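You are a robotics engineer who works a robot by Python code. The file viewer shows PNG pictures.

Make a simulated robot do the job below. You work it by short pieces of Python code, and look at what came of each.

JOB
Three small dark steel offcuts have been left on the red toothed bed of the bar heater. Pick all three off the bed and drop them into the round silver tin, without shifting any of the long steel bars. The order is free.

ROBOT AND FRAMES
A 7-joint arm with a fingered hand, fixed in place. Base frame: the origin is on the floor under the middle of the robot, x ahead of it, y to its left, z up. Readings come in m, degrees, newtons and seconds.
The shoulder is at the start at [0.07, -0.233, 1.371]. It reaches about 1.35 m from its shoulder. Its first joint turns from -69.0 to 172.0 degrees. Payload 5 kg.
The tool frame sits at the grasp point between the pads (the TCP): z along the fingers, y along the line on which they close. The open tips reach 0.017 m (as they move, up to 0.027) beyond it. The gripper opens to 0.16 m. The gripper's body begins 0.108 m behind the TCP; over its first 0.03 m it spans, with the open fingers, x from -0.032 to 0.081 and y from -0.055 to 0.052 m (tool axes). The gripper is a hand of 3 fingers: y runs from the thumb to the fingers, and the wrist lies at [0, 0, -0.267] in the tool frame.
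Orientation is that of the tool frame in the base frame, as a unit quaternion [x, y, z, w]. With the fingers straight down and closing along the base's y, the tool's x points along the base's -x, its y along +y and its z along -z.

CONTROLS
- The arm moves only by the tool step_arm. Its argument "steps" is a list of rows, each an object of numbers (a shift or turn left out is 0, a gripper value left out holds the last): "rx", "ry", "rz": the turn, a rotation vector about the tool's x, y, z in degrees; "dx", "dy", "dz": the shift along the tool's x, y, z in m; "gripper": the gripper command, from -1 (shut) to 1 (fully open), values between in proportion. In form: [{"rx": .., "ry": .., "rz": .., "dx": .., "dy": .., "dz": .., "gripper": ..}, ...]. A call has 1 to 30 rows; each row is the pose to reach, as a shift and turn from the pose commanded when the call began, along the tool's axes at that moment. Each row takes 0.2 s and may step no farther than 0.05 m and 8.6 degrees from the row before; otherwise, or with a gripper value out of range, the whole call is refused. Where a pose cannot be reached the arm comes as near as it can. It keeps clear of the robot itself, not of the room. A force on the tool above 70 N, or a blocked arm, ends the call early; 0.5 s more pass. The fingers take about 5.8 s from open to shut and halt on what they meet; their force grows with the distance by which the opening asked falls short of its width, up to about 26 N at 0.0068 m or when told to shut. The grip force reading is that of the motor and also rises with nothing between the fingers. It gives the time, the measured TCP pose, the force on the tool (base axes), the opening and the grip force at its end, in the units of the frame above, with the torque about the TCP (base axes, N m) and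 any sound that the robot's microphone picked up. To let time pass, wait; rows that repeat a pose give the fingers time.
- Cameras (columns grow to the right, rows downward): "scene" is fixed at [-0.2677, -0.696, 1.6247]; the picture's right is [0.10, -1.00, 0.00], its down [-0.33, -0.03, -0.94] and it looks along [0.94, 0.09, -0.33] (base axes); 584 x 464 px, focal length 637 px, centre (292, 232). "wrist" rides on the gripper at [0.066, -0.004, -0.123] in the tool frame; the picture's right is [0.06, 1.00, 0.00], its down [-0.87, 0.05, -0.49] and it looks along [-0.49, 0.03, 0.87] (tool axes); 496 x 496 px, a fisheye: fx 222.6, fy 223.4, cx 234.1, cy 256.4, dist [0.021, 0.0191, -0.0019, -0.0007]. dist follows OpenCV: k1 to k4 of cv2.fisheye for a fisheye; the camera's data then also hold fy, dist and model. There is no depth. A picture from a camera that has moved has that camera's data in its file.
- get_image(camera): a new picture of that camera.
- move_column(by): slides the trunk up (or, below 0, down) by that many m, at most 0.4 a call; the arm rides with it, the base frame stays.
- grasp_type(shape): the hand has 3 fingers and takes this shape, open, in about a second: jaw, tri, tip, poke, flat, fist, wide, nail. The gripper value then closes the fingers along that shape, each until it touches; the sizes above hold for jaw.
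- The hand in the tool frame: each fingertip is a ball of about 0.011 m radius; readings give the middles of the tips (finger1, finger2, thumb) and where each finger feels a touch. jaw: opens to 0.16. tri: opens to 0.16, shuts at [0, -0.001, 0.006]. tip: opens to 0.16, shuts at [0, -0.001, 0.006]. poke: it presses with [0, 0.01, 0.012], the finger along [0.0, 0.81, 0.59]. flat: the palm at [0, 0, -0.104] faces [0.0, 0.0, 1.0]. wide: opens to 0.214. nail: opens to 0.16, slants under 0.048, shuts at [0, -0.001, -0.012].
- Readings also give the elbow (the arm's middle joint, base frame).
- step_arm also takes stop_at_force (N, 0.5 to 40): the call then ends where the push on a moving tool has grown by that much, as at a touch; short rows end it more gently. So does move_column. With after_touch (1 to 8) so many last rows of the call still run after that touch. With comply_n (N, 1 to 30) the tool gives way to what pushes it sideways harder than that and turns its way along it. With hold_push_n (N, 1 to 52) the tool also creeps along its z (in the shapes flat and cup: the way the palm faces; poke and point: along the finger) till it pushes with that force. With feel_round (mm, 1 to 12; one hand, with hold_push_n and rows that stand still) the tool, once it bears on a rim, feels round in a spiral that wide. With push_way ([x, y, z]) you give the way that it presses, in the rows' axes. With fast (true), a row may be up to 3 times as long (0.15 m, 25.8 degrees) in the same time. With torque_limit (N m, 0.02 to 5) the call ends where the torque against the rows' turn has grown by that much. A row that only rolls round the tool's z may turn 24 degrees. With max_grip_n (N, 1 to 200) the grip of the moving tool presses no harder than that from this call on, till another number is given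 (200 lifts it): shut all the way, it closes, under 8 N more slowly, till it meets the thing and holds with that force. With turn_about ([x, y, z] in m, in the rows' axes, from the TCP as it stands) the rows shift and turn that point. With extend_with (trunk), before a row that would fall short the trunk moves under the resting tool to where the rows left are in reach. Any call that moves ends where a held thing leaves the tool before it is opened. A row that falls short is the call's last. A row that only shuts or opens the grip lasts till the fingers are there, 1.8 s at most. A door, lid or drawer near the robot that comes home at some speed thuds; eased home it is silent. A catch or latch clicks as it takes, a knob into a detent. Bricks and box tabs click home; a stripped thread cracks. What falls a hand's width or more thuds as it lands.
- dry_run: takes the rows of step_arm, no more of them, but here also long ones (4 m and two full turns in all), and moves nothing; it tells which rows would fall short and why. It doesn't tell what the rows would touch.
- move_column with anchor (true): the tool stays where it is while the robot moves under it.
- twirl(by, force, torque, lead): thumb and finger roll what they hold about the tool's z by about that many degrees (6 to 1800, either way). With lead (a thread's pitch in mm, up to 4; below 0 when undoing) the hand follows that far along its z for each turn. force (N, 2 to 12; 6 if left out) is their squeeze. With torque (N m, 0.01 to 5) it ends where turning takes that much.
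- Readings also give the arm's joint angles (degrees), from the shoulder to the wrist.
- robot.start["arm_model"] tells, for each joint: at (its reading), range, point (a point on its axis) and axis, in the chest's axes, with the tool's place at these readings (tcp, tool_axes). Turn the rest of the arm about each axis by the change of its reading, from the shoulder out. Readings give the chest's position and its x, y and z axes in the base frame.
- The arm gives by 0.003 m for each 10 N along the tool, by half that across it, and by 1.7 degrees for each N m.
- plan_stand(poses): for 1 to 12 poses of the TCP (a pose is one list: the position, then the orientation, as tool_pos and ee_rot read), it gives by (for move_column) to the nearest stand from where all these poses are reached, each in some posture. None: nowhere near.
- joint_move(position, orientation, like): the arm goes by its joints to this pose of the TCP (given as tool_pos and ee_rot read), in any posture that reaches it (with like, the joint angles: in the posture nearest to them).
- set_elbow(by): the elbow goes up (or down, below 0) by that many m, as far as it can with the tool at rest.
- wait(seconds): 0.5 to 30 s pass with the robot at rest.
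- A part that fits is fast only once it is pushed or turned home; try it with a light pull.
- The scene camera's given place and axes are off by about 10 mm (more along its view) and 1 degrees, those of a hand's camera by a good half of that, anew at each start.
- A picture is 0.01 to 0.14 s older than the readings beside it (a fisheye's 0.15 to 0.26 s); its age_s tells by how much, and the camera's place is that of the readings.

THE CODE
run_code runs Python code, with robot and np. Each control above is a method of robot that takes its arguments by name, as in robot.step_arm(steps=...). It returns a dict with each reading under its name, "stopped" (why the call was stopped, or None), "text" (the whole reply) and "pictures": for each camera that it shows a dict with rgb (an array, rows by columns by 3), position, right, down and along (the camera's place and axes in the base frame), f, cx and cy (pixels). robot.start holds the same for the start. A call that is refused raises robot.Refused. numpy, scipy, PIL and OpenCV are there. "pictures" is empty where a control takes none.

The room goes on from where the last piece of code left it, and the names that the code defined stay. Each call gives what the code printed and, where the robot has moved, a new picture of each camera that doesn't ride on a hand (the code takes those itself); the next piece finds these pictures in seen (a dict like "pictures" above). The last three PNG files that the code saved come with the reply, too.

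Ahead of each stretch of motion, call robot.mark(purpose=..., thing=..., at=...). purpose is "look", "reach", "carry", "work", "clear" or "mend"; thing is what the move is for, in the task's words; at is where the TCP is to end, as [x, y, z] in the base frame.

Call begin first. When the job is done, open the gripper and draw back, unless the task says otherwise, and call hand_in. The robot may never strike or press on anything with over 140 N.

Request:
begin()

```text
The code runs in /workdir/runs/start0.
time: 0.0
tool_pos: [0.482, -0.0098, 1.4101]
ee_rot: [-0.001, 1.0, 0.001, -0.001]
wrist_force: [-0.1, 0.5, -0.7]
wrist_torque: [-0.03, 0.02, 0.01]
width: 0.1597
grasp_force: 0.1
shape: jaw
fingertips: [[0.0142, 0.0894, 0.0075], [-0.0154, 0.0896, 0.0072], [-0.0005, -0.0926, 0.0048]]
joint angles: [136.3, 25.8, -88.2, 123.5, -83.6, 46.6, 101.1]
elbow: [0.4311, -0.4423, 1.7508]
trunk travel left (down, up): [-0.761, 0.179]
chest position: [0.0054, -0.0031, 1.3702]
chest axes: [[1.0, 0.0002, -0.0034], [-0.0002, 1.0, 0.0028], [0.0034, -0.0028, 1.0]]
at 0 s; pictures: scene
```

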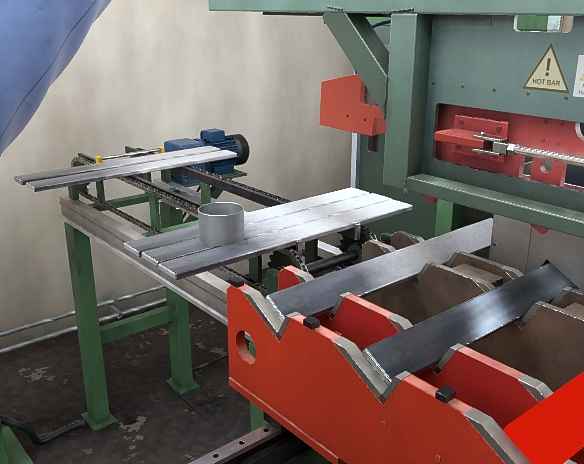

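```python
from PIL import Image
import cv2, json
s=robot.start
print(s.keys())
print(s['arm_model'])
sc=robot.get_image(camera='scene'); wr=robot.get_image(camera='wrist')
print(sc.keys())
P=sc['pictures']['scene']; W=wr['pictures']['wrist']
for p in (P,W): print({k:v for k,v in p.items() if k!='rgb'})
Image.fromarray(P['rgb']).resize((1752,1392),Image.LANCZOS).save('scene.png')
Image.fromarray(W['rgb']).resize((1240,1240),Image.LANCZOS).save('wrist.png')
```

```text
dict_keys(['stopped', 'text', 'time', 'tool_pos', 'ee_rot', 'wrist_force', 'wrist_torque', 'width', 'grasp_force', 'shape', 'fingertips', 'joint angles', 'elbow', 'trunk travel left (down, up)', 'chest position', 'chest axes', 'pictures', 'arm_model'])
{'at': [136.26, 25.82, -88.19, 123.49, -83.57, 46.57, 101.08], 'range': [[-66.0, 170.0], [-23.0, 147.0], [-147.0, 147.0], [2.0, 144.0], [-84.0, 84.0], [-115.0, 115.0], [-172.0, 172.0]], 'point': [[0.0653, -0.1414, 0.0012], [0.0653, -0.2293, 0.0014], [0.1697, -0.3024, 0.1116], [0.424, -0.439, 0.3812], [0.4021, -0.0137, 0.3741], [0.4696, -0.0008, 0.3097], [0.47, -0.001, 0.2547]], 'axis': [[0.0, -1.0, 0.0028], [0.7249, -0.0019, -0.6889], [0.6201, -0.4337, 0.6537], [-0.734, -0.0265, 0.6787], [0.67, 0.1352, 0.7299], [-0.1926, 0.9813, -0.005], [0.0063, -0.0039, -1.0]], 'slides': [False, False, False, False, False, False, False], 'tcp': [0.4713, -0.0019, 0.043], 'tool_axes': [[-1.0, -0.0004, -0.0063], [-0.0003, 1.0, -0.0039], [0.0063, -0.0039, -1.0]]}
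dict_keys(['stopped', 'text', 'taken', 'pictures'])
{'position': array([-0.2677, -0.696 ,  1.6247]), 'right': array([ 0.0959, -0.9954,  0.    ]), 'down': array([-0.3267, -0.0315, -0.9446]), 'along': array([ 0.9403,  0.0906, -0.3282]), 'f': 637.4, 'cx': 292.0, 'cy': 232.0, 'age_s': 0.058}
{'position': array([ 0.4142, -0.0137,  1.5336]), 'right': array([-0.0631,  0.998 ,  0.001 ]), 'down': array([0.8688, 0.0545, 0.4922]), 'along': array([ 0.4912,  0.0319, -0.8704]), 'f': 222.6, 'cx': 234.1, 'cy': 256.4, 'fy': 223.4, 'dist': array([ 0.021 ,  0.0191, -0.0019, -0.0007]), 'model': 'fisheye', 'age_s': 0.24}
at 0 s; pictures: scene.png, wrist.png
```

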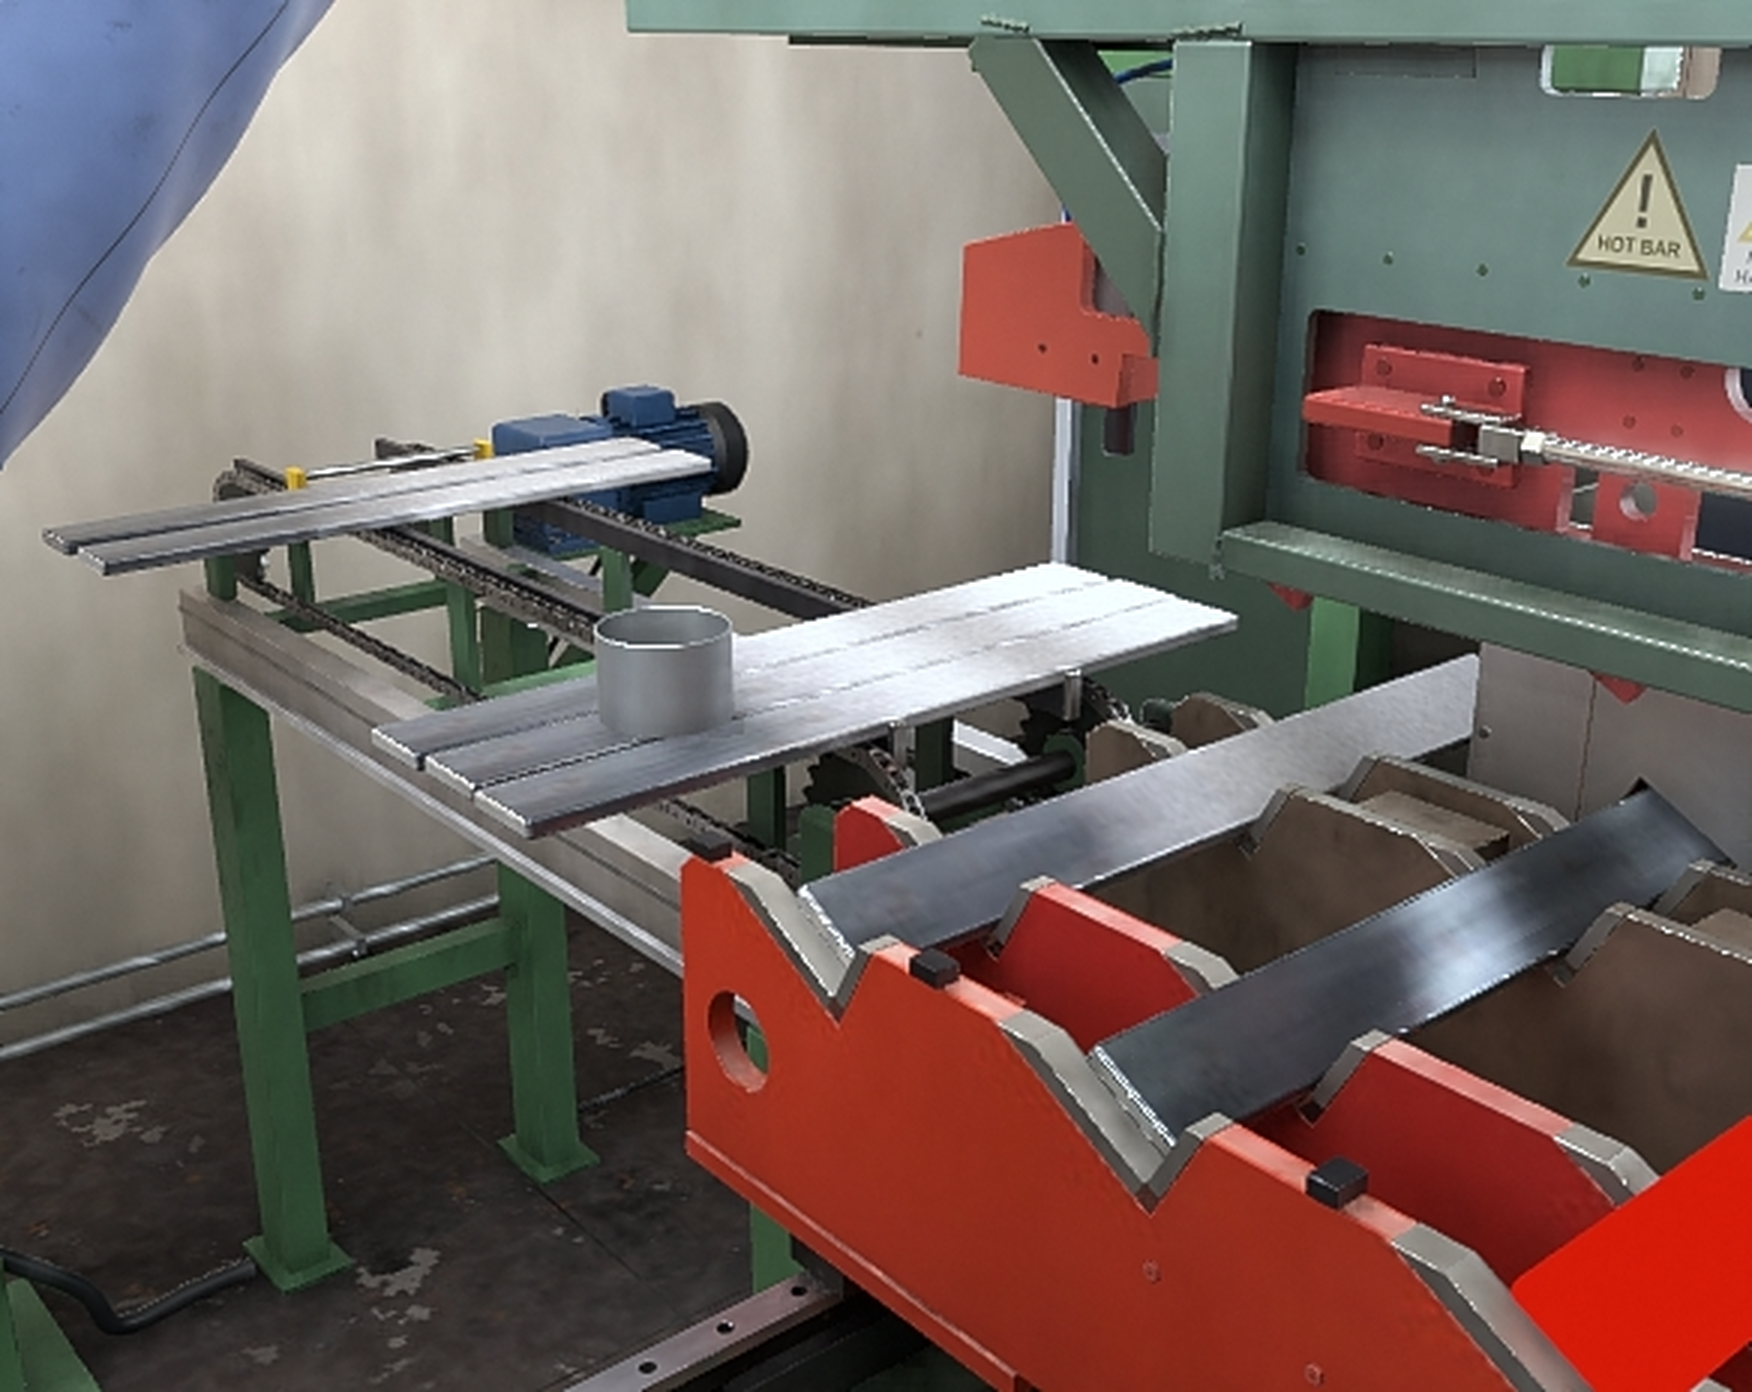

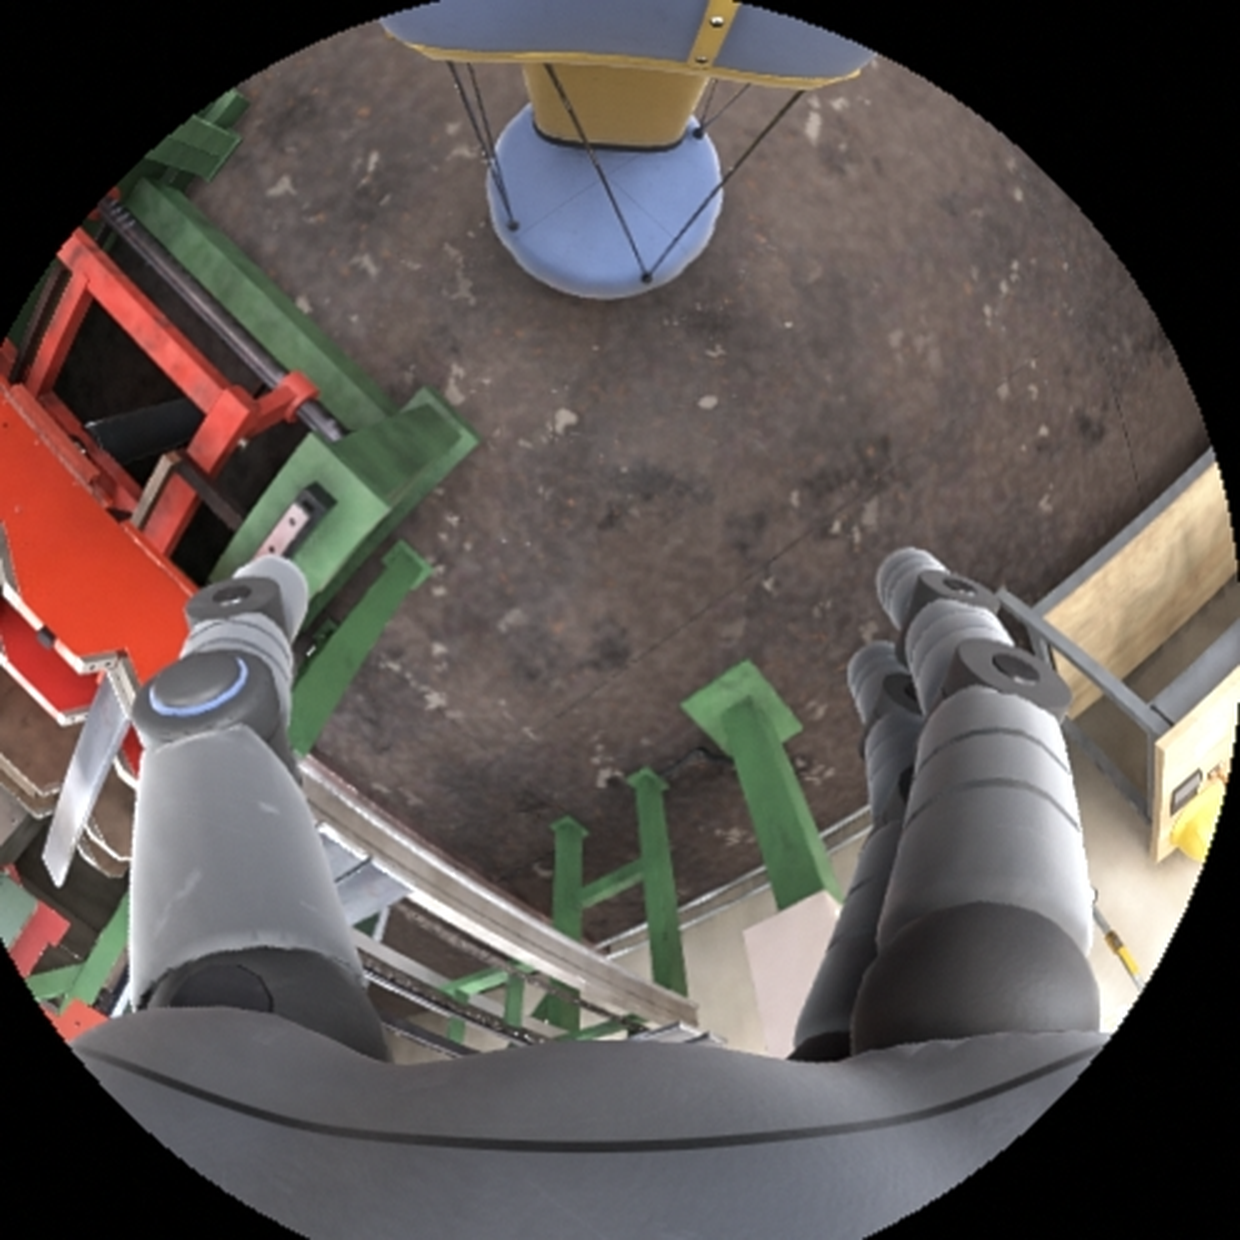

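```python
from scipy.spatial.transform import Rotation as Rot
from PIL import ImageDraw
def grab(cam,n=1):
    ps=[robot.get_image(camera=cam)['pictures'][cam] for _ in range(n)]
    p=dict(ps[-1]); p['rgb']=np.clip(np.mean([q['rgb'].astype(float) for q in ps],0),0,255).astype(np.uint8); return p
def ray(p,u,v):
    if p.get('model')=='fisheye':
        K=np.array([[p['f'],0,p['cx']],[0,p['fy'],p['cy']],[0,0,1.]])
        x=(u-p['cx'])/p['f']; y=(v-p['cy'])/p['fy']; td=np.hypot(x,y); k=p['dist']; t=td
        for _ in range(30): t=td/(1+k[0]*t**2+k[1]*t**4+k[2]*t**6+k[3]*t**8)
        c=np.array([np.sin(t)*x/td,np.sin(t)*y/td,np.cos(t)])
    else:
        c=np.array([(u-p['cx'])/p['f'],(v-p['cy'])/p['f'],1.])
    d=c[0]*p['right']+c[1]*p['down']+c[2]*p['along']
    return np.array(p['position']),d/np.linalg.norm(d)
def proj(p,X):
    d=np.array(X)-p['position']; c=np.array([d@p['right'],d@p['down'],d@p['along']])
    if p.get('model')=='fisheye':
        r=np.hypot(c[0],c[1]); t=np.arctan2(r,c[2]); k=p['dist']
        td=t*(1+k[0]*t**2+k[1]*t**4+k[2]*t**6+k[3]*t**8)
        return np.array([p['cx']+p['f']*td*c[0]/r,p['cy']+p['fy']*td*c[1]/r])
    return np.array([p['cx']+p['f']*c[0]/c[2],p['cy']+p['f']*c[1]/c[2]])
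def tri(*rs):
    A=np.zeros((3,3));b=np.zeros(3)
    for o,d in rs:
        M=np.eye(3)-np.outer(d,d);A+=M;b+=M@o
    X=np.linalg.solve(A,b)
    return X,[float(np.linalg.norm(np.cross(X-o,d))) for o,d in rs]
def atz(p,u,v,z):
    o,d=ray(p,u,v); return o+d*(z-o[2])/d[2]
def crop(p,u0,v0,u1,v1,name,k=10,grid=10,marks=(),gamma=1.0):
    a=p['rgb'][v0:v1,u0:u1]
    if gamma!=1: a=(255*(a/255.)**gamma).astype(np.uint8)
    im=Image.fromarray(a).resize((a.shape[1]*k,a.shape[0]*k),Image.BICUBIC); d=ImageDraw.Draw(im)
    if grid:
        for u in range(-(-u0//grid)*grid,u1,grid):
            x=(u-u0+.5)*k; d.line([(x,0),(x,8)],fill='yellow'); d.text((x+2,8),str(u),fill='yellow')
        for v in range(-(-v0//grid)*grid,v1,grid):
            y=(v-v0+.5)*k; d.line([(0,y),(8,y)],fill='yellow'); d.text((10,y-5),str(v),fill='yellow')
    for m in marks:
        x=(m[0]-u0+.5)*k;y=(m[1]-v0+.5)*k; d.ellipse([x-3,y-3,x+3,y+3],outline='cyan')
    im.save(name)
P0=grab('scene',6);W0=grab('wrist',6)
crop(W0,0,200,100,380,'a.png',7)
crop(P0,210,250,410,410,'b.png',7)
```

```text
at 0 s; pictures: a.png, b.png
```

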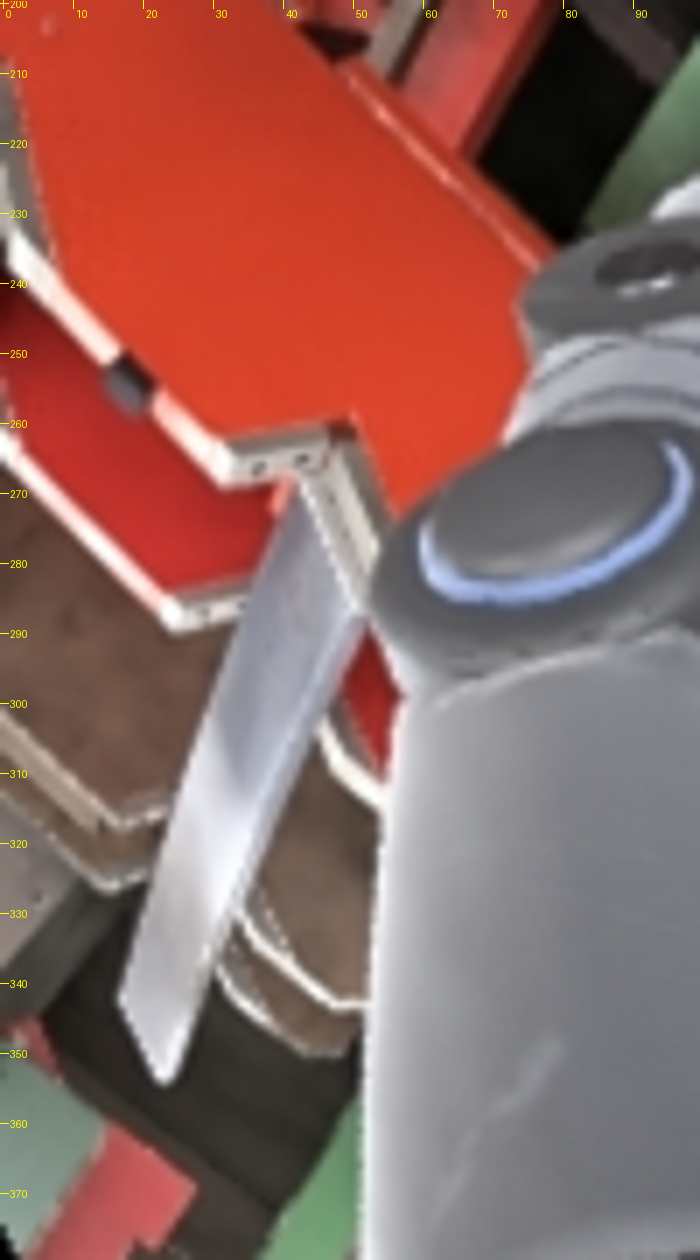

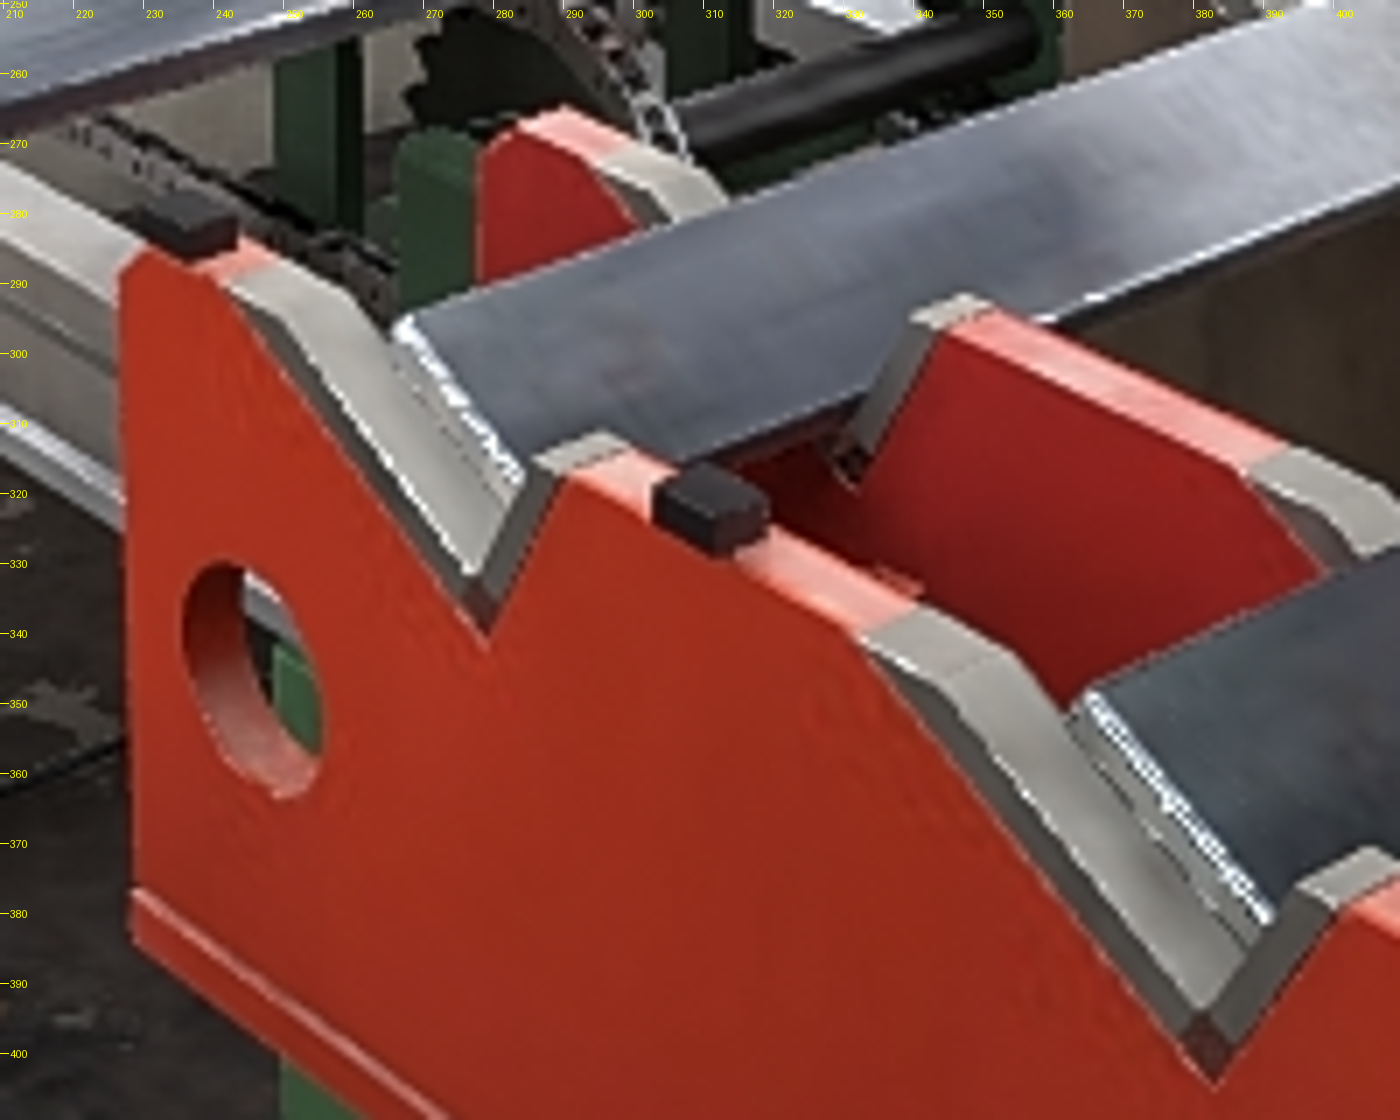

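```python
np.set_printoptions(precision=4,suppress=True)
for n,a,b in [('B',(310.7,322),(17.7,254)),('notch',(279,342),(50,258.5)),('tooth',(286,315.5),(32,264)),('tooth2',(340,295),(26,285.5)),('bar end',(492.5,218.5),(23.5,354.5)),('barnear',(267,295),(50,287))]:
    print(n,*tri(ray(P0,*a),ray(W0,*b)))
crop(P0,410,360,490,430,'a.png',14)
crop(P0,180,185,270,265,'b.png',14)
```

```text
B [ 0.677  -0.6339  1.1328] [0.005471779777064264, 0.005471779777064428]
notch [ 0.7291 -0.574   1.063 ] [0.006230233261356865, 0.006230233261356739]
tooth [ 0.7112 -0.5893  1.126 ] [0.005012891812174119, 0.005012891812174317]
tooth2 [ 0.8047 -0.6791  1.1234] [0.007060715324020706, 0.007060715324020931]
bar end [ 1.2997 -1.0511  1.1234] [0.006830615900501268, 0.006830615900501734]
barnear [ 0.7881 -0.5462  1.1271] [0.005226858315855148, 0.005226858315854998]
at 0 s; pictures: a.png, b.png
```

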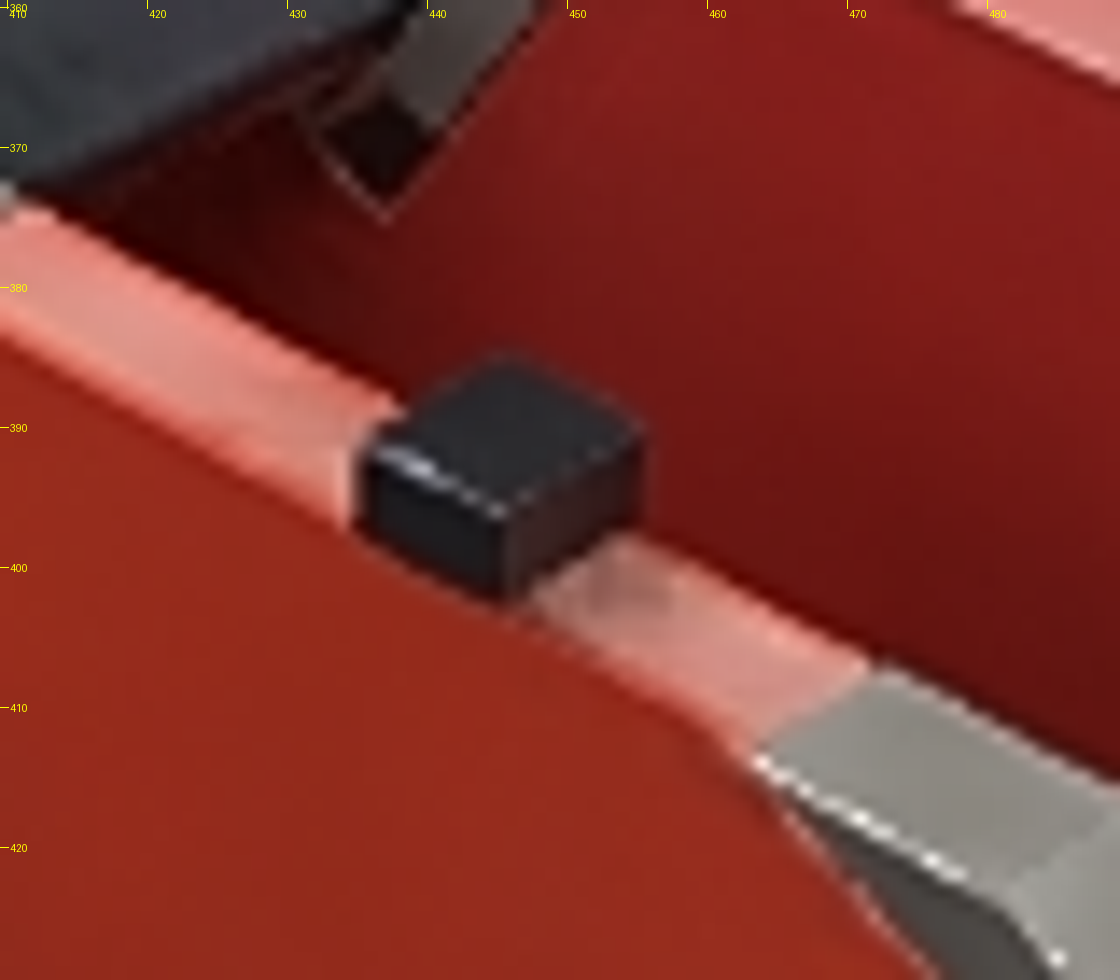

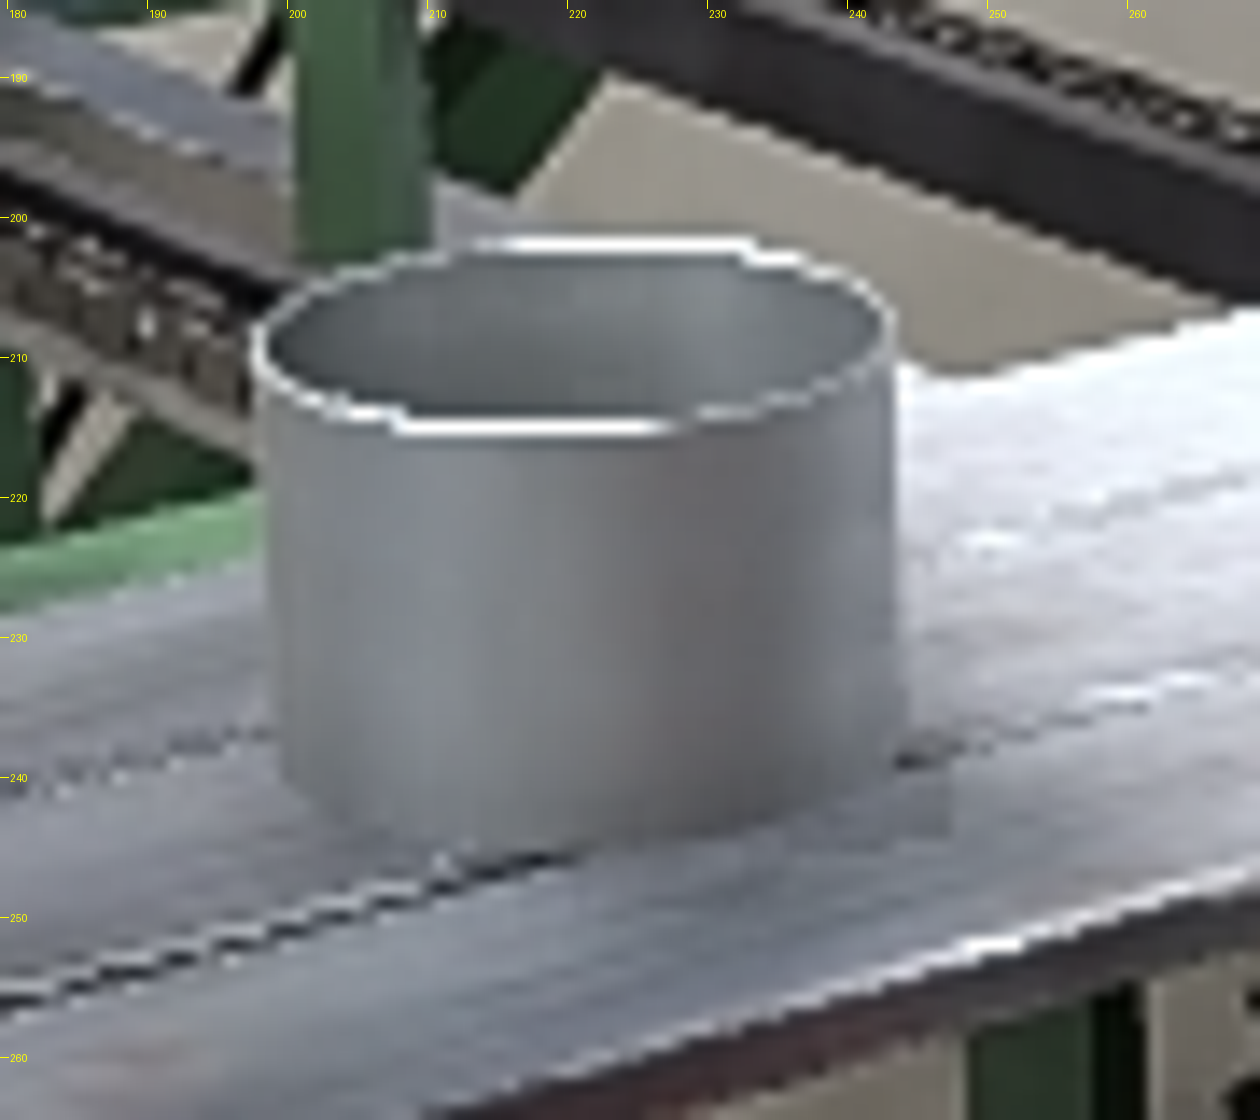

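```python
zt=1.139
C=[atz(P0,*q,zt) for q in [(435,391),(445.3,396),(455.8,390),(445.7,384.6)]]
B=[atz(P0,*q,zt) for q in [(302.7,319.3),(312,323.7),(319.3,320),(310,315.3)]]
A=[atz(P0,*q,zt) for q in [(228,279.5),(236.5,283),(243.5,280.5),(235,277)]]
for c in (A,B,C):
    c=np.array(c); print(c.mean(0)); e=np.roll(c,-1,0)-c; print(np.linalg.norm(e,axis=1),np.degrees(np.arctan2(e[:,1],e[:,0])))
for q in [(463,413.6),(472,407),(332,340),(341,336)]: print(atz(P0,*q,1.126))
o,d=ray(P0,445.3,402.7); print(o+d*(C[1][0]-o[0])/d[0])
crop(W0,100,290,310,440,'a.png',6)
crop(P0,0,130,260,300,'b.png',6)
```

```text
[ 0.8358 -0.4818  1.139 ]
[0.0242 0.0171 0.0244 0.0173] [-127.7521  -40.8473   51.7217  139.9031]
[ 0.685  -0.6359  1.139 ]
[0.0218 0.0182 0.0229 0.0194] [-130.9273  -37.8845   46.4283  145.109 ]
[ 0.4936 -0.8314  1.139 ]
[0.0163 0.0225 0.017  0.0238] [-130.979   -45.3125   44.4776  136.4008]
[ 0.4611 -0.8508  1.126 ]
[ 0.4773 -0.865   1.126 ]
[ 0.6423 -0.6727  1.126 ]
[ 0.657  -0.6868  1.126 ]
[ 0.4799 -0.8302  1.1286]
at 0 s; pictures: a.png, b.png
```

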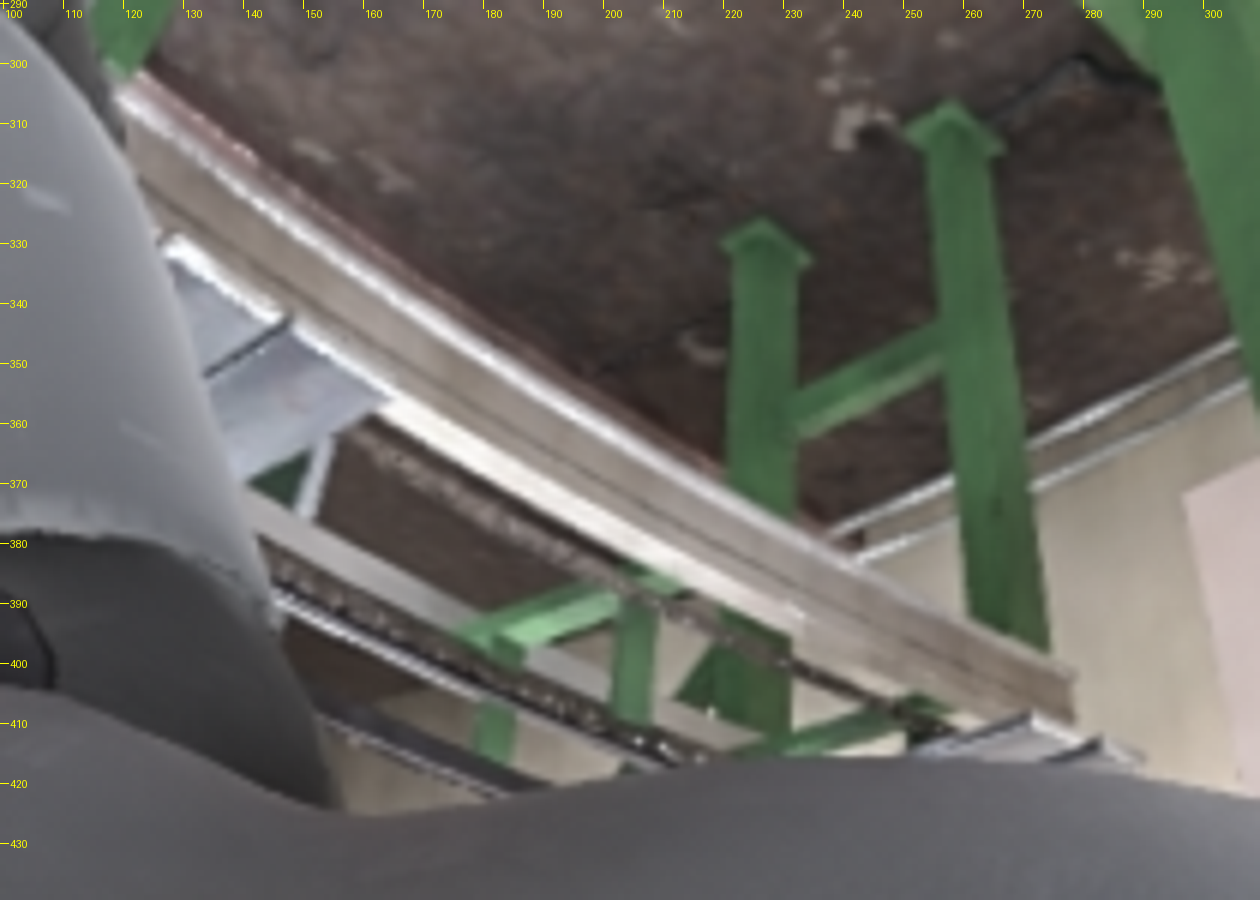

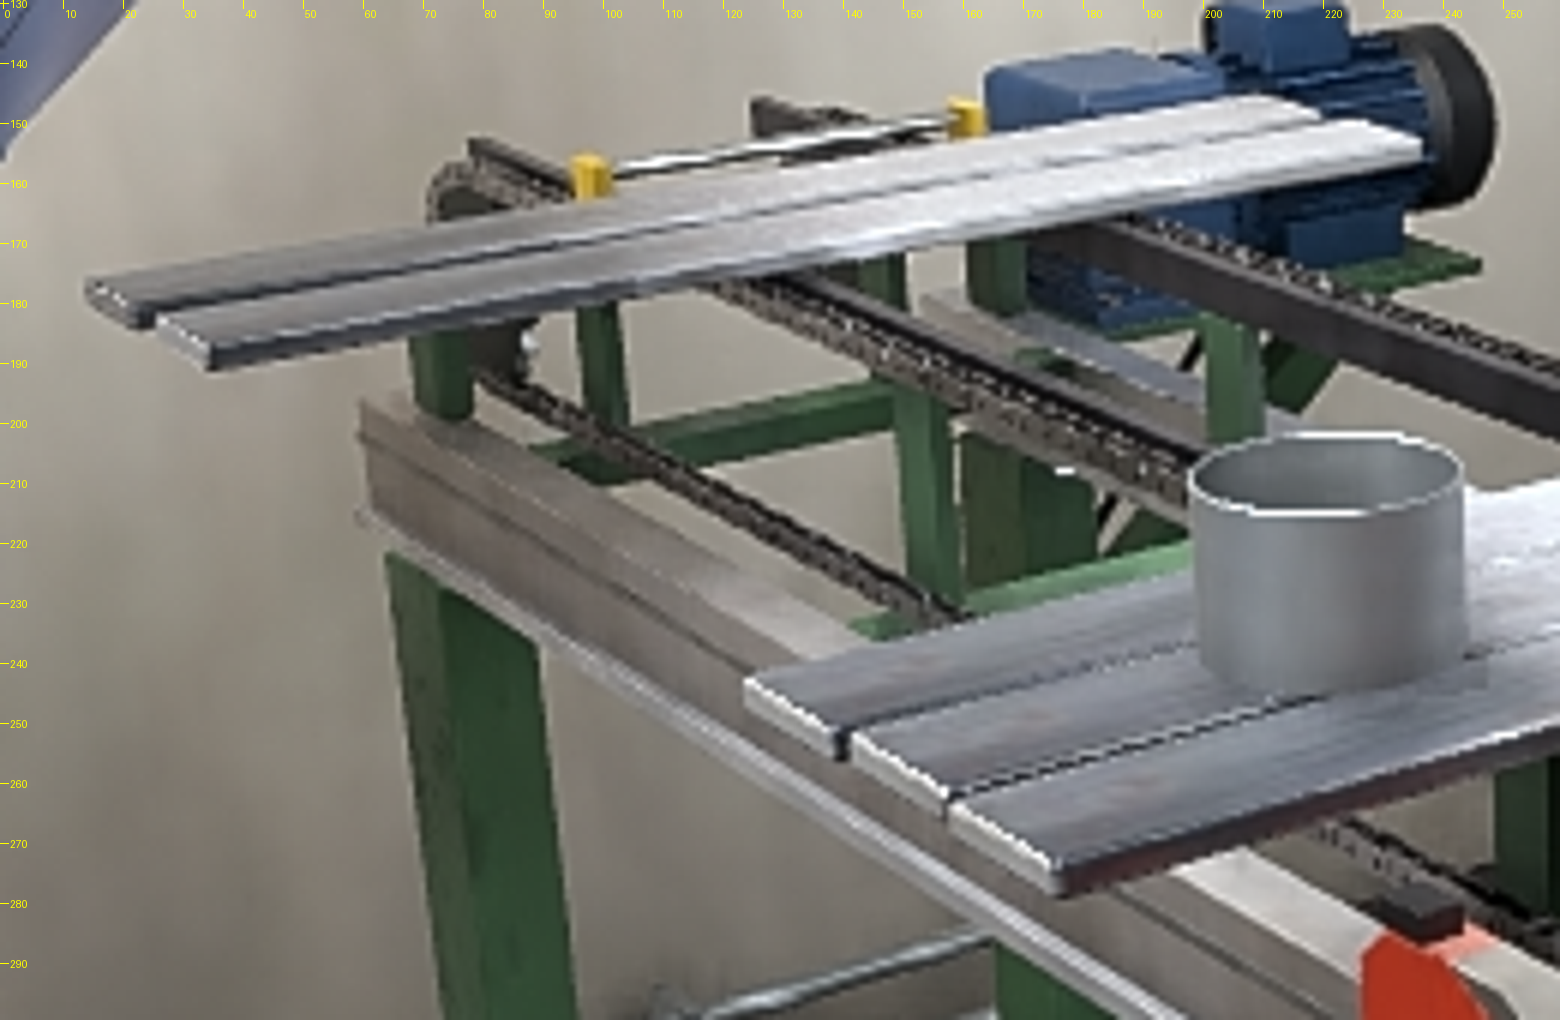

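```python
for n,a,b in [('c1',(124,243),(165,356)),('c2',(140,251.5),(147.5,344)),('c3',(158,262),(128,331)),('far',(35,187.5),(271,409))]:
    print(n,*tri(ray(P0,*a),ray(W0,*b)))
for z in (1.16,1.17,1.18,1.19):
    c=atz(P0,221,237.8,z); o,d=ray(P0,220.3,208.4); t=o+d*(c[0]-o[0])/d[0]
    print(c,t,46/637.4*((t-o)@P0['along']))
```

```text
c1 [ 1.0174 -0.1959  1.134 ] [0.0038985677670600963, 0.0038985677670597798]
c2 [ 0.9703 -0.2468  1.1317] [0.005870996098385272, 0.005870996098385282]
c3 [ 0.9218 -0.3009  1.1293] [0.005479094834021621, 0.005479094834021757]
far [1.4307 0.2165 1.1347] [0.008443311318137959, 0.008443311318137959]
[ 1.0109 -0.4184  1.16  ] [ 1.0109 -0.4194  1.2265] 0.09800185489377748
[ 0.9833 -0.4244  1.17  ] [ 0.9833 -0.4253  1.2351] 0.0958929275235649
[ 0.9558 -0.4304  1.18  ] [ 0.9558 -0.4313  1.2437] 0.09378400015335235
[ 0.9283 -0.4363  1.19  ] [ 0.9283 -0.4372  1.2522] 0.09167507278313979
at 0 s; pictures: none, as the robot has not moved
```

```python
def Rdown(yaw,tilt=0,tdir=0):
    R=Rot.from_euler('z',yaw,degrees=True)*Rot.from_quat([0,1,0,0])
    # tilt: fingers lean toward the azimuth tdir
    ax=np.array([np.sin(np.radians(tdir)),-np.cos(np.radians(tdir)),0])
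    return Rot.from_rotvec(ax*np.radians(tilt))*R
cur={'p':np.array(s['tool_pos']),'R':Rot.from_quat(s['ee_rot'])}
def row(p,R,g=None,base=None):
    b=base or cur
    d=b['R'].inv().apply(np.array(p)-b['p']); r=(b['R'].inv()*R).as_rotvec(degrees=True)
    o=dict(dx=float(d[0]),dy=float(d[1]),dz=float(d[2]),rx=float(r[0]),ry=float(r[1]),rz=float(r[2]))
    if g is not None:o['gripper']=float(g)
    return o
pA=np.array([.836,-.482,1.139]);pB=np.array([.683,-.635,1.139]);pC=np.array([.494,-.831,1.139]);pT=np.array([1.088,-.402,1.203])
up=np.array([0,0,1.])
print(Rdown(45,20,0).apply([0,0,1]))
for tilt in (0,10,20):
    seq=[]
    for p in (pA,pB,pC):
        seq+=[(p+.12*up,Rdown(47)),(p,Rdown(47)),(p+.1*up,Rdown(47)),(pT+.04*up,Rdown(47,tilt,-10)),(pT-.01*up,Rdown(47,tilt,-10))]
    print(tilt,robot.dry_run(steps=[row(*q) for q in seq[:12]])['text'])
print(atz(P0,547,262,1.13),atz(P0,505,428,1.13))
```

```text
[ 0.342   0.     -0.9397]
0 would fall short: row 4, 5, 6, 8, 9, 10, 11, 12 (row 4: joint 3, 5 at its end (1 is at the shoulder); short by 0.062 m and 0.0 degrees; another posture of the arm reaches the last pose; with extend_with the robot looks for a place from which the rows are in reach)
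fingertips at the last pose, as now bent (base frame): [[0.415, -0.779, 1.134], [0.435, -0.758, 1.134], [0.558, -0.893, 1.136]]
10 would fall short: row 6, 8, 11, 12 (row 6: joint 3, 5 at its end (1 is at the shoulder); short by 0.025 m and 1.0 degrees; another posture of the arm reaches the last pose; with extend_with the robot looks for a place from which the rows are in reach)
fingertips at the last pose, as now bent (base frame): [[0.415, -0.779, 1.134], [0.435, -0.758, 1.134], [0.558, -0.893, 1.136]]
20 would fall short: row 6, 8, 11, 12 (row 6: joint 3, 5 at its end (1 is at the shoulder); short by 0.024 m and 1.0 degrees; another posture of the arm reaches the last pose; with extend_with the robot looks for a place from which the rows are in reach)
fingertips at the last pose, as now bent (base frame): [[0.415, -0.779, 1.134], [0.435, -0.758, 1.134], [0.558, -0.893, 1.136]]
[ 1.0111 -1.1063  1.13  ] [ 0.4295 -0.8973  1.13  ]
at 0 s; pictures: scene
```

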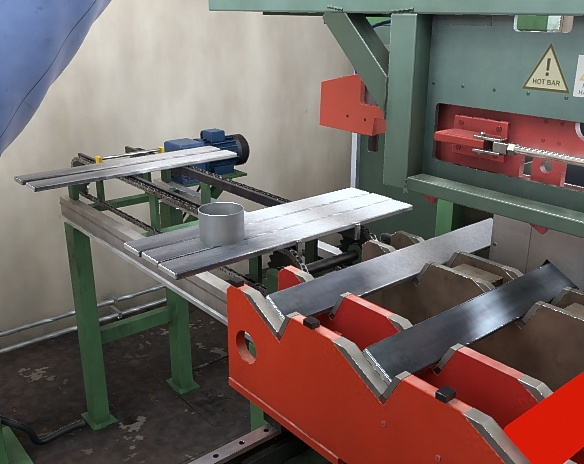

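```python
from scipy.optimize import least_squares
M=s['arm_model']; at=np.array(M['at']); rng=np.array(M['range']); pts=np.array(M['point']); axs=np.array(M['axis']); axs/=np.linalg.norm(axs,axis=1)[:,None]
chP=np.array(s['chest position']); chR=np.array(s['chest axes']).T
def fk(q,dz=0):
    R=np.eye(3);t=np.zeros(3);J=[]
    for i in range(7):
        J.append(R@pts[i]+t)
        Ri=Rot.from_rotvec(axs[i]*np.radians(q[i]-at[i])).as_matrix()
        t=t+R@(pts[i]-Ri@pts[i]);R=R@Ri
    p=R@np.array(M['tcp'])+t; Rt=R@np.array(M['tool_axes']).T
    return chR@p+chP+dz*up,Rot.from_matrix(chR@Rt),[chR@j+chP+dz*up for j in J]
print(fk(at)[0],fk(at)[1].as_quat())
def ik(p,R,q0,dz=0,w=1e-4):
    def f(q):
        a,b,_=fk(q,dz); return np.r_[a-p,.3*(b*R.inv()).as_rotvec(),w*np.radians(q-q0)]
    r=least_squares(f,np.clip(q0,rng[:,0]+.1,rng[:,1]-.1),bounds=(rng[:,0],rng[:,1]),x_scale=50)
    return r.x,np.linalg.norm(r.fun[:6])
rs=np.random.RandomState(0)
np.set_printoptions(precision=3,suppress=True,linewidth=160)
for nm,p,R in [('A',pA,Rdown(47)),('B',pB,Rdown(47)),('C',pC,Rdown(47)),('T',pT+.02*up,Rdown(47,20,-10))]:
    out=[]
    for k in range(14):
        q,e=ik(p,R,rs.uniform(rng[:,0],rng[:,1]))
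        if e<1e-3: out.append(np.r_[q.round(0),fk(q)[2][3]])
    out=np.array(out);print(nm);print(out[np.argsort(out[:,4])])
```

```text
[ 0.4768 -0.005   1.4116] [-0.0003  1.     -0.0005  0.0015]
A
[[ 116.      49.    -118.      83.     -84.      18.     -16.       0.434   -0.633    1.526]
 [ 116.      49.    -118.      83.     -84.      18.     -16.       0.434   -0.633    1.526]
 [ 116.      49.    -118.      83.     -84.      18.     -16.       0.434   -0.633    1.527]
 [ -50.     139.      34.      87.     -64.      30.      -9.       0.429   -0.584    1.626]
 [ -45.     146.      19.      89.     -49.      37.      -1.       0.431   -0.534    1.681]
 [ 132.      -0.     147.      91.      33.      41.      43.       0.512   -0.251    1.72 ]
 [ 107.     -15.     103.      83.      84.      18.      66.       0.6     -0.123    1.527]
 [ 107.     -15.     103.      83.      84.      17.      66.       0.601   -0.123    1.527]]
B
[[-45.    114.     43.     96.    -84.     16.    -23.      0.267  -0.736   1.528]
 [-28.    140.     -5.    101.    -40.     34.     -8.      0.303  -0.597   1.731]
 [-29.    147.    -13.    102.    -27.     37.     -2.      0.327  -0.545   1.762]
 [128.      1.    123.    100.     51.     31.     32.      0.528  -0.271   1.697]
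 [125.     -0.    120.    100.     54.     30.     34.      0.539  -0.261   1.682]
 [107.     -6.     96.     96.     84.     16.     43.      0.611  -0.213   1.528]
 [107.     -6.     96.     96.     84.     16.     43.      0.611  -0.213   1.528]]
C
[[ 12.    109.    -19.     97.    -81.     18.    -44.      0.071  -0.767   1.547]
 [ -4.    127.    -29.    100.    -51.     31.    -34.      0.124  -0.69    1.695]
 [-20.    145.    -43.    103.    -12.     38.    -17.      0.246  -0.574   1.782]
 [-22.    147.    -45.    103.     -7.     39.    -15.      0.264  -0.561   1.785]
 [127.     17.    107.    100.     56.     30.     13.      0.501  -0.428   1.676]
 [107.     15.     90.     96.     84.     16.     21.      0.581  -0.411   1.528]]
T
[[ 102.      30.     -89.      48.     -84.      -6.     -30.       0.563   -0.484    1.475]
 [  69.       3.      24.      60.     -52.    -115.    -107.       0.606   -0.277    1.202]
 [  69.       3.      23.      60.     -50.    -115.    -109.       0.605   -0.278    1.199]
 [  64.      10.       1.      66.       8.    -111.    -152.       0.586   -0.326    1.164]
 [  64.      10.       0.      66.      10.    -111.    -154.       0.586   -0.328    1.165]
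 [ 115.      -9.     125.      58.      60.      24.      79.       0.586   -0.172    1.59 ]
 [ 111.     -11.     115.      55.      68.      17.      85.       0.596   -0.16     1.56 ]
 [ 108.     -12.     106.      53.      74.      11.      90.       0.604   -0.154    1.533]
 [ 104.     -12.      95.      50.      79.       2.      94.       0.612   -0.151    1.501]]
at 0 s; pictures: none, as the robot has not moved
```

```python
from scipy.spatial.transform import Slerp
def ikm(p,R,q0,dz):
    mid=rng.mean(1);half=(rng[:,1]-rng[:,0])/2
    def f(q):
        a,b,_=fk(q,dz); return np.r_[a-p,.3*(b*R.inv()).as_rotvec(),2e-3*((q-mid)/half)**6,3e-3*np.radians(q-q0)]
    r=least_squares(f,np.clip(q0,rng[:,0]+.1,rng[:,1]-.1),bounds=(rng[:,0],rng[:,1]),x_scale=50,max_nfev=25)
    return r.x,np.linalg.norm(r.fun[:6])
def follow(seq,dz,q0=at):
    q=q0.copy();p0,R0,_=fk(q,dz)
    for nm,p,R in seq:
        sl=Slerp([0,1],Rot.concatenate([R0,R]));em=0
        for t in np.linspace(0,1,6)[1:]:
            q,e=ikm(p0+(p-p0)*t,sl(t),q,dz);em=max(em,e)
        print(' ',nm,q.round(0),round(em,4),fk(q,dz)[2][3]);p0,R0=p,R
for dz in (0,.17):
  for tilt in (0,12):
    print(dz,tilt);Rg=Rdown(47,tilt,47);Rt=Rdown(47,20,0)
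    follow([('A',pA,Rg),('T',pT+.02*up,Rt),('B',pB,Rg),('T',pT+.02*up,Rt),('C',pC,Rg)],dz)
```

```text
0 0
  A [ 125.   44. -136.   85.  -72.   26.  -12.] 0.0 [ 0.43  -0.606  1.591]
  T [ 114.   29. -123.   55.  -66.   20.  -18.] 0.0 [ 0.539 -0.48   1.561]
  B [ 137.   65. -140.   96.  -82.   17.  -23.] 0.0 [ 0.266 -0.732  1.54 ]
  T [ 114.   29. -123.   55.  -66.   20.  -18.] 0.0 [ 0.539 -0.48   1.56 ]
  C [ 144.   81. -147.   83.  -84.    9.  -48.] 0.1336 [ 0.158 -0.784  1.437]
0 12
  A [ 124.   54. -130.   90.  -67.   22.  -11.] 0.0 [ 0.376 -0.67   1.55 ]
  T [ 114.   29. -122.   55.  -66.   20.  -18.] 0.0 [ 0.54  -0.481  1.558]
  B [ 134.   75. -130.   98.  -81.   16.  -26.] 0.0 [ 0.21  -0.768  1.472]
  T [ 114.   30. -122.   55.  -67.   19.  -18.] 0.0 [ 0.54  -0.481  1.557]
  C [ 148.   85. -147.   79.  -84.   16.  -54.] 0.1265 [ 0.135 -0.79   1.414]
0.17 0
  A [ 110.   47. -131.   85.  -65.   16.  -10.] 0.0 [ 0.46  -0.621  1.658]
  T [ 102.   33. -117.   58.  -60.   10.  -17.] 0.0 [ 0.554 -0.507  1.627]
  B [ 112.   70. -124.   96.  -75.    6.  -23.] 0.0 [ 0.285 -0.749  1.603]
  T [ 101.   33. -114.   58.  -61.    9.  -18.] 0.0 [ 0.554 -0.509  1.621]
  C [ 80.  94. -86.  94. -84.   0. -47.] 0.0005 [ 0.071 -0.795  1.543]
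0.17 12
  A [ 109.   55. -126.   89.  -57.   13.  -12.] 0.0 [ 0.403 -0.678  1.63 ]
  T [ 102.   33. -116.   58.  -60.    9.  -18.] 0.0 [ 0.554 -0.508  1.625]
  B [ 105.   78. -115.   97.  -69.    8.  -27.] 0.0 [ 0.219 -0.775  1.565]
  T [ 100.   33. -112.   57.  -63.    7.  -20.] 0.0 [ 0.554 -0.511  1.613]
  C [ 100.   98. -104.   93.  -79.    8.  -52.] 0.0 [ 0.027 -0.793  1.524]
at 0 s; pictures: none, as the robot has not moved
```

```python
Rt=Rdown(47,20,0)
print(robot.plan_stand(poses=[list(p)+list(R.as_quat()) for p,R in [(pA,Rdown(47)),(pB,Rdown(50)),(pC,Rdown(46,15,46)),(pT+.02*up,Rt)]])['text'])
qT=np.array([102,33,-116,58,-60,9,-18.])
for tilt in (10,20):
    Rg=Rdown(46,tilt,46);print(tilt)
    follow([('T',pT+.02*up,Rt),('C+',pC+.1*up,Rg),('C+',pC+.05*up,Rg),('C',pC,Rg)],.175,qT)
follow([('T',pT+.02*up,Rt),('B+',pB+.1*up,Rdown(50)),('B',pB,Rdown(50))],.175,qT)
print(robot.dry_run(steps=[row(pA+.1*up,Rdown(47)),row(pA,Rdown(47)),row(pA+.1*up,Rdown(47)),row(pT+.02*up,Rt)]))
```

```text
by: 0.0
10
  T [ 100.   33. -112.   57.  -62.    7.  -19.] 0.0 [ 0.555 -0.511  1.616]
  C+ [ 62.  99. -62.  94. -84.  12. -49.] 0.0004 [ 0.03  -0.792  1.587]
  C+ [ 31. 103. -46.  96. -68.  17. -45.] 0.0001 [ 0.042 -0.786  1.646]
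  C [ 23. 103. -45.  96. -61.  17. -44.] 0.0 [ 0.057 -0.786  1.645]
20
  T [ 100.   33. -112.   57.  -62.    7.  -19.] 0.0 [ 0.555 -0.511  1.616]
  C+ [ 95. 101. -89.  92. -84.  16. -53.] 0.0001 [ 0.    -0.791  1.541]
  C+ [ 66. 102. -74.  93. -69.  20. -51.] 0.0 [ 0.001 -0.789  1.589]
  C [ 58. 101. -75.  93. -61.  21. -50.] 0.0 [ 0.012 -0.79   1.594]
  T [ 100.   33. -112.   57.  -62.    7.  -19.] 0.0 [ 0.555 -0.511  1.616]
  B+ [ 126.   69. -132.   97.  -80.   11.  -26.] 0.0 [ 0.273 -0.745  1.66 ]
  B [ 114.   69. -128.   96.  -73.    7.  -25.] 0.0 [ 0.287 -0.747  1.615]
{'stopped': None, 'text': 'every row is in reach\nfingertips at the last pose, as now bent (base frame): [[1.016, -0.351, 1.193], [1.036, -0.329, 1.2], [1.15, -0.465, 1.244]]', 'every row is in reach': '', 'fingertips at the last pose, as now bent (base frame)': [[1.016, -0.351, 1.193], [1.036, -0.329, 1.2], [1.15, -0.465, 1.244]], 'pictures': {}}
at 0 s; pictures: scene
```

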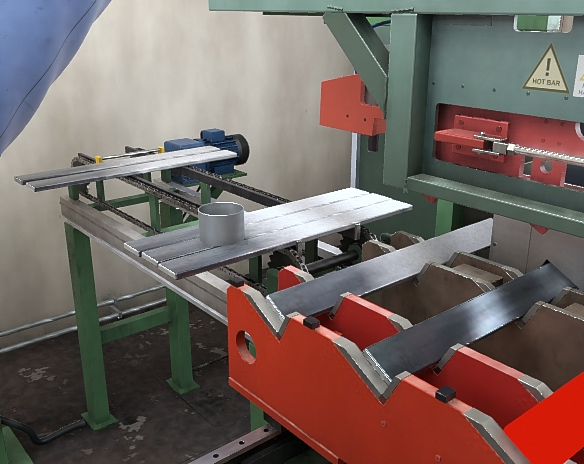

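```python
robot.mark(purpose='reach',thing='first steel offcut',at=[float(x) for x in pA])
r=robot.move_column(by=0.17,anchor=True);print(r['text'])
r=robot.grasp_type(shape='tip');print(r['text'])
W1=grab('wrist');crop(W1,0,0,496,496,'a.png',2,50)
```

```text
time: 3.1
tool_pos: [0.4815, -0.0107, 1.4089]
ee_rot: [-0.001, 1.0, 0.001, -0.001]
wrist_force: [-0.1, -0.2, 0.2]
wrist_torque: [-0.01, -0.01, -0.02]
width: 0.1598
grasp_force: 0.1
shape: jaw
fingertips: [[0.0142, 0.0894, 0.0075], [-0.0154, 0.0896, 0.0072], [-0.0005, -0.0926, 0.0048]]
joint angles: [123.7, 24.9, -92.9, 133.9, -76.0, 29.6, 111.9]
elbow: [0.5082, -0.4354, 1.8316]
trunk travel left (down, up): [-0.931, 0.009]
chest position: [0.0071, -0.0044, 1.541]
chest axes: [[1.0, 0.0, -0.0038], [0.0, 1.0, 0.0027], [0.0038, -0.0027, 1.0]]
time: 4.0
tool_pos: [0.4806, -0.0095, 1.4093]
ee_rot: [-0.001, 1.0, 0.001, -0.001]
wrist_force: [-0.2, 0.2, -0.9]
wrist_torque: [0.0, -0.01, 0.01]
width: 0.1598
grasp_force: 0.0
shape: tip
fingertips: [[0.0142, 0.0894, 0.0075], [-0.0154, 0.0896, 0.0072], [-0.0005, -0.0926, 0.0048]]
joint angles: [123.7, 24.9, -92.9, 133.9, -76.0, 29.6, 111.9]
elbow: [0.5082, -0.4354, 1.8316]
trunk travel left (down, up): [-0.931, 0.009]
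chest position: [0.0071, -0.0045, 1.541]
chest axes: [[1.0, 0.0, -0.0039], [0.0, 1.0, 0.0028], [0.0039, -0.0028, 1.0]]
at 4 s; pictures: scene, a.png
```

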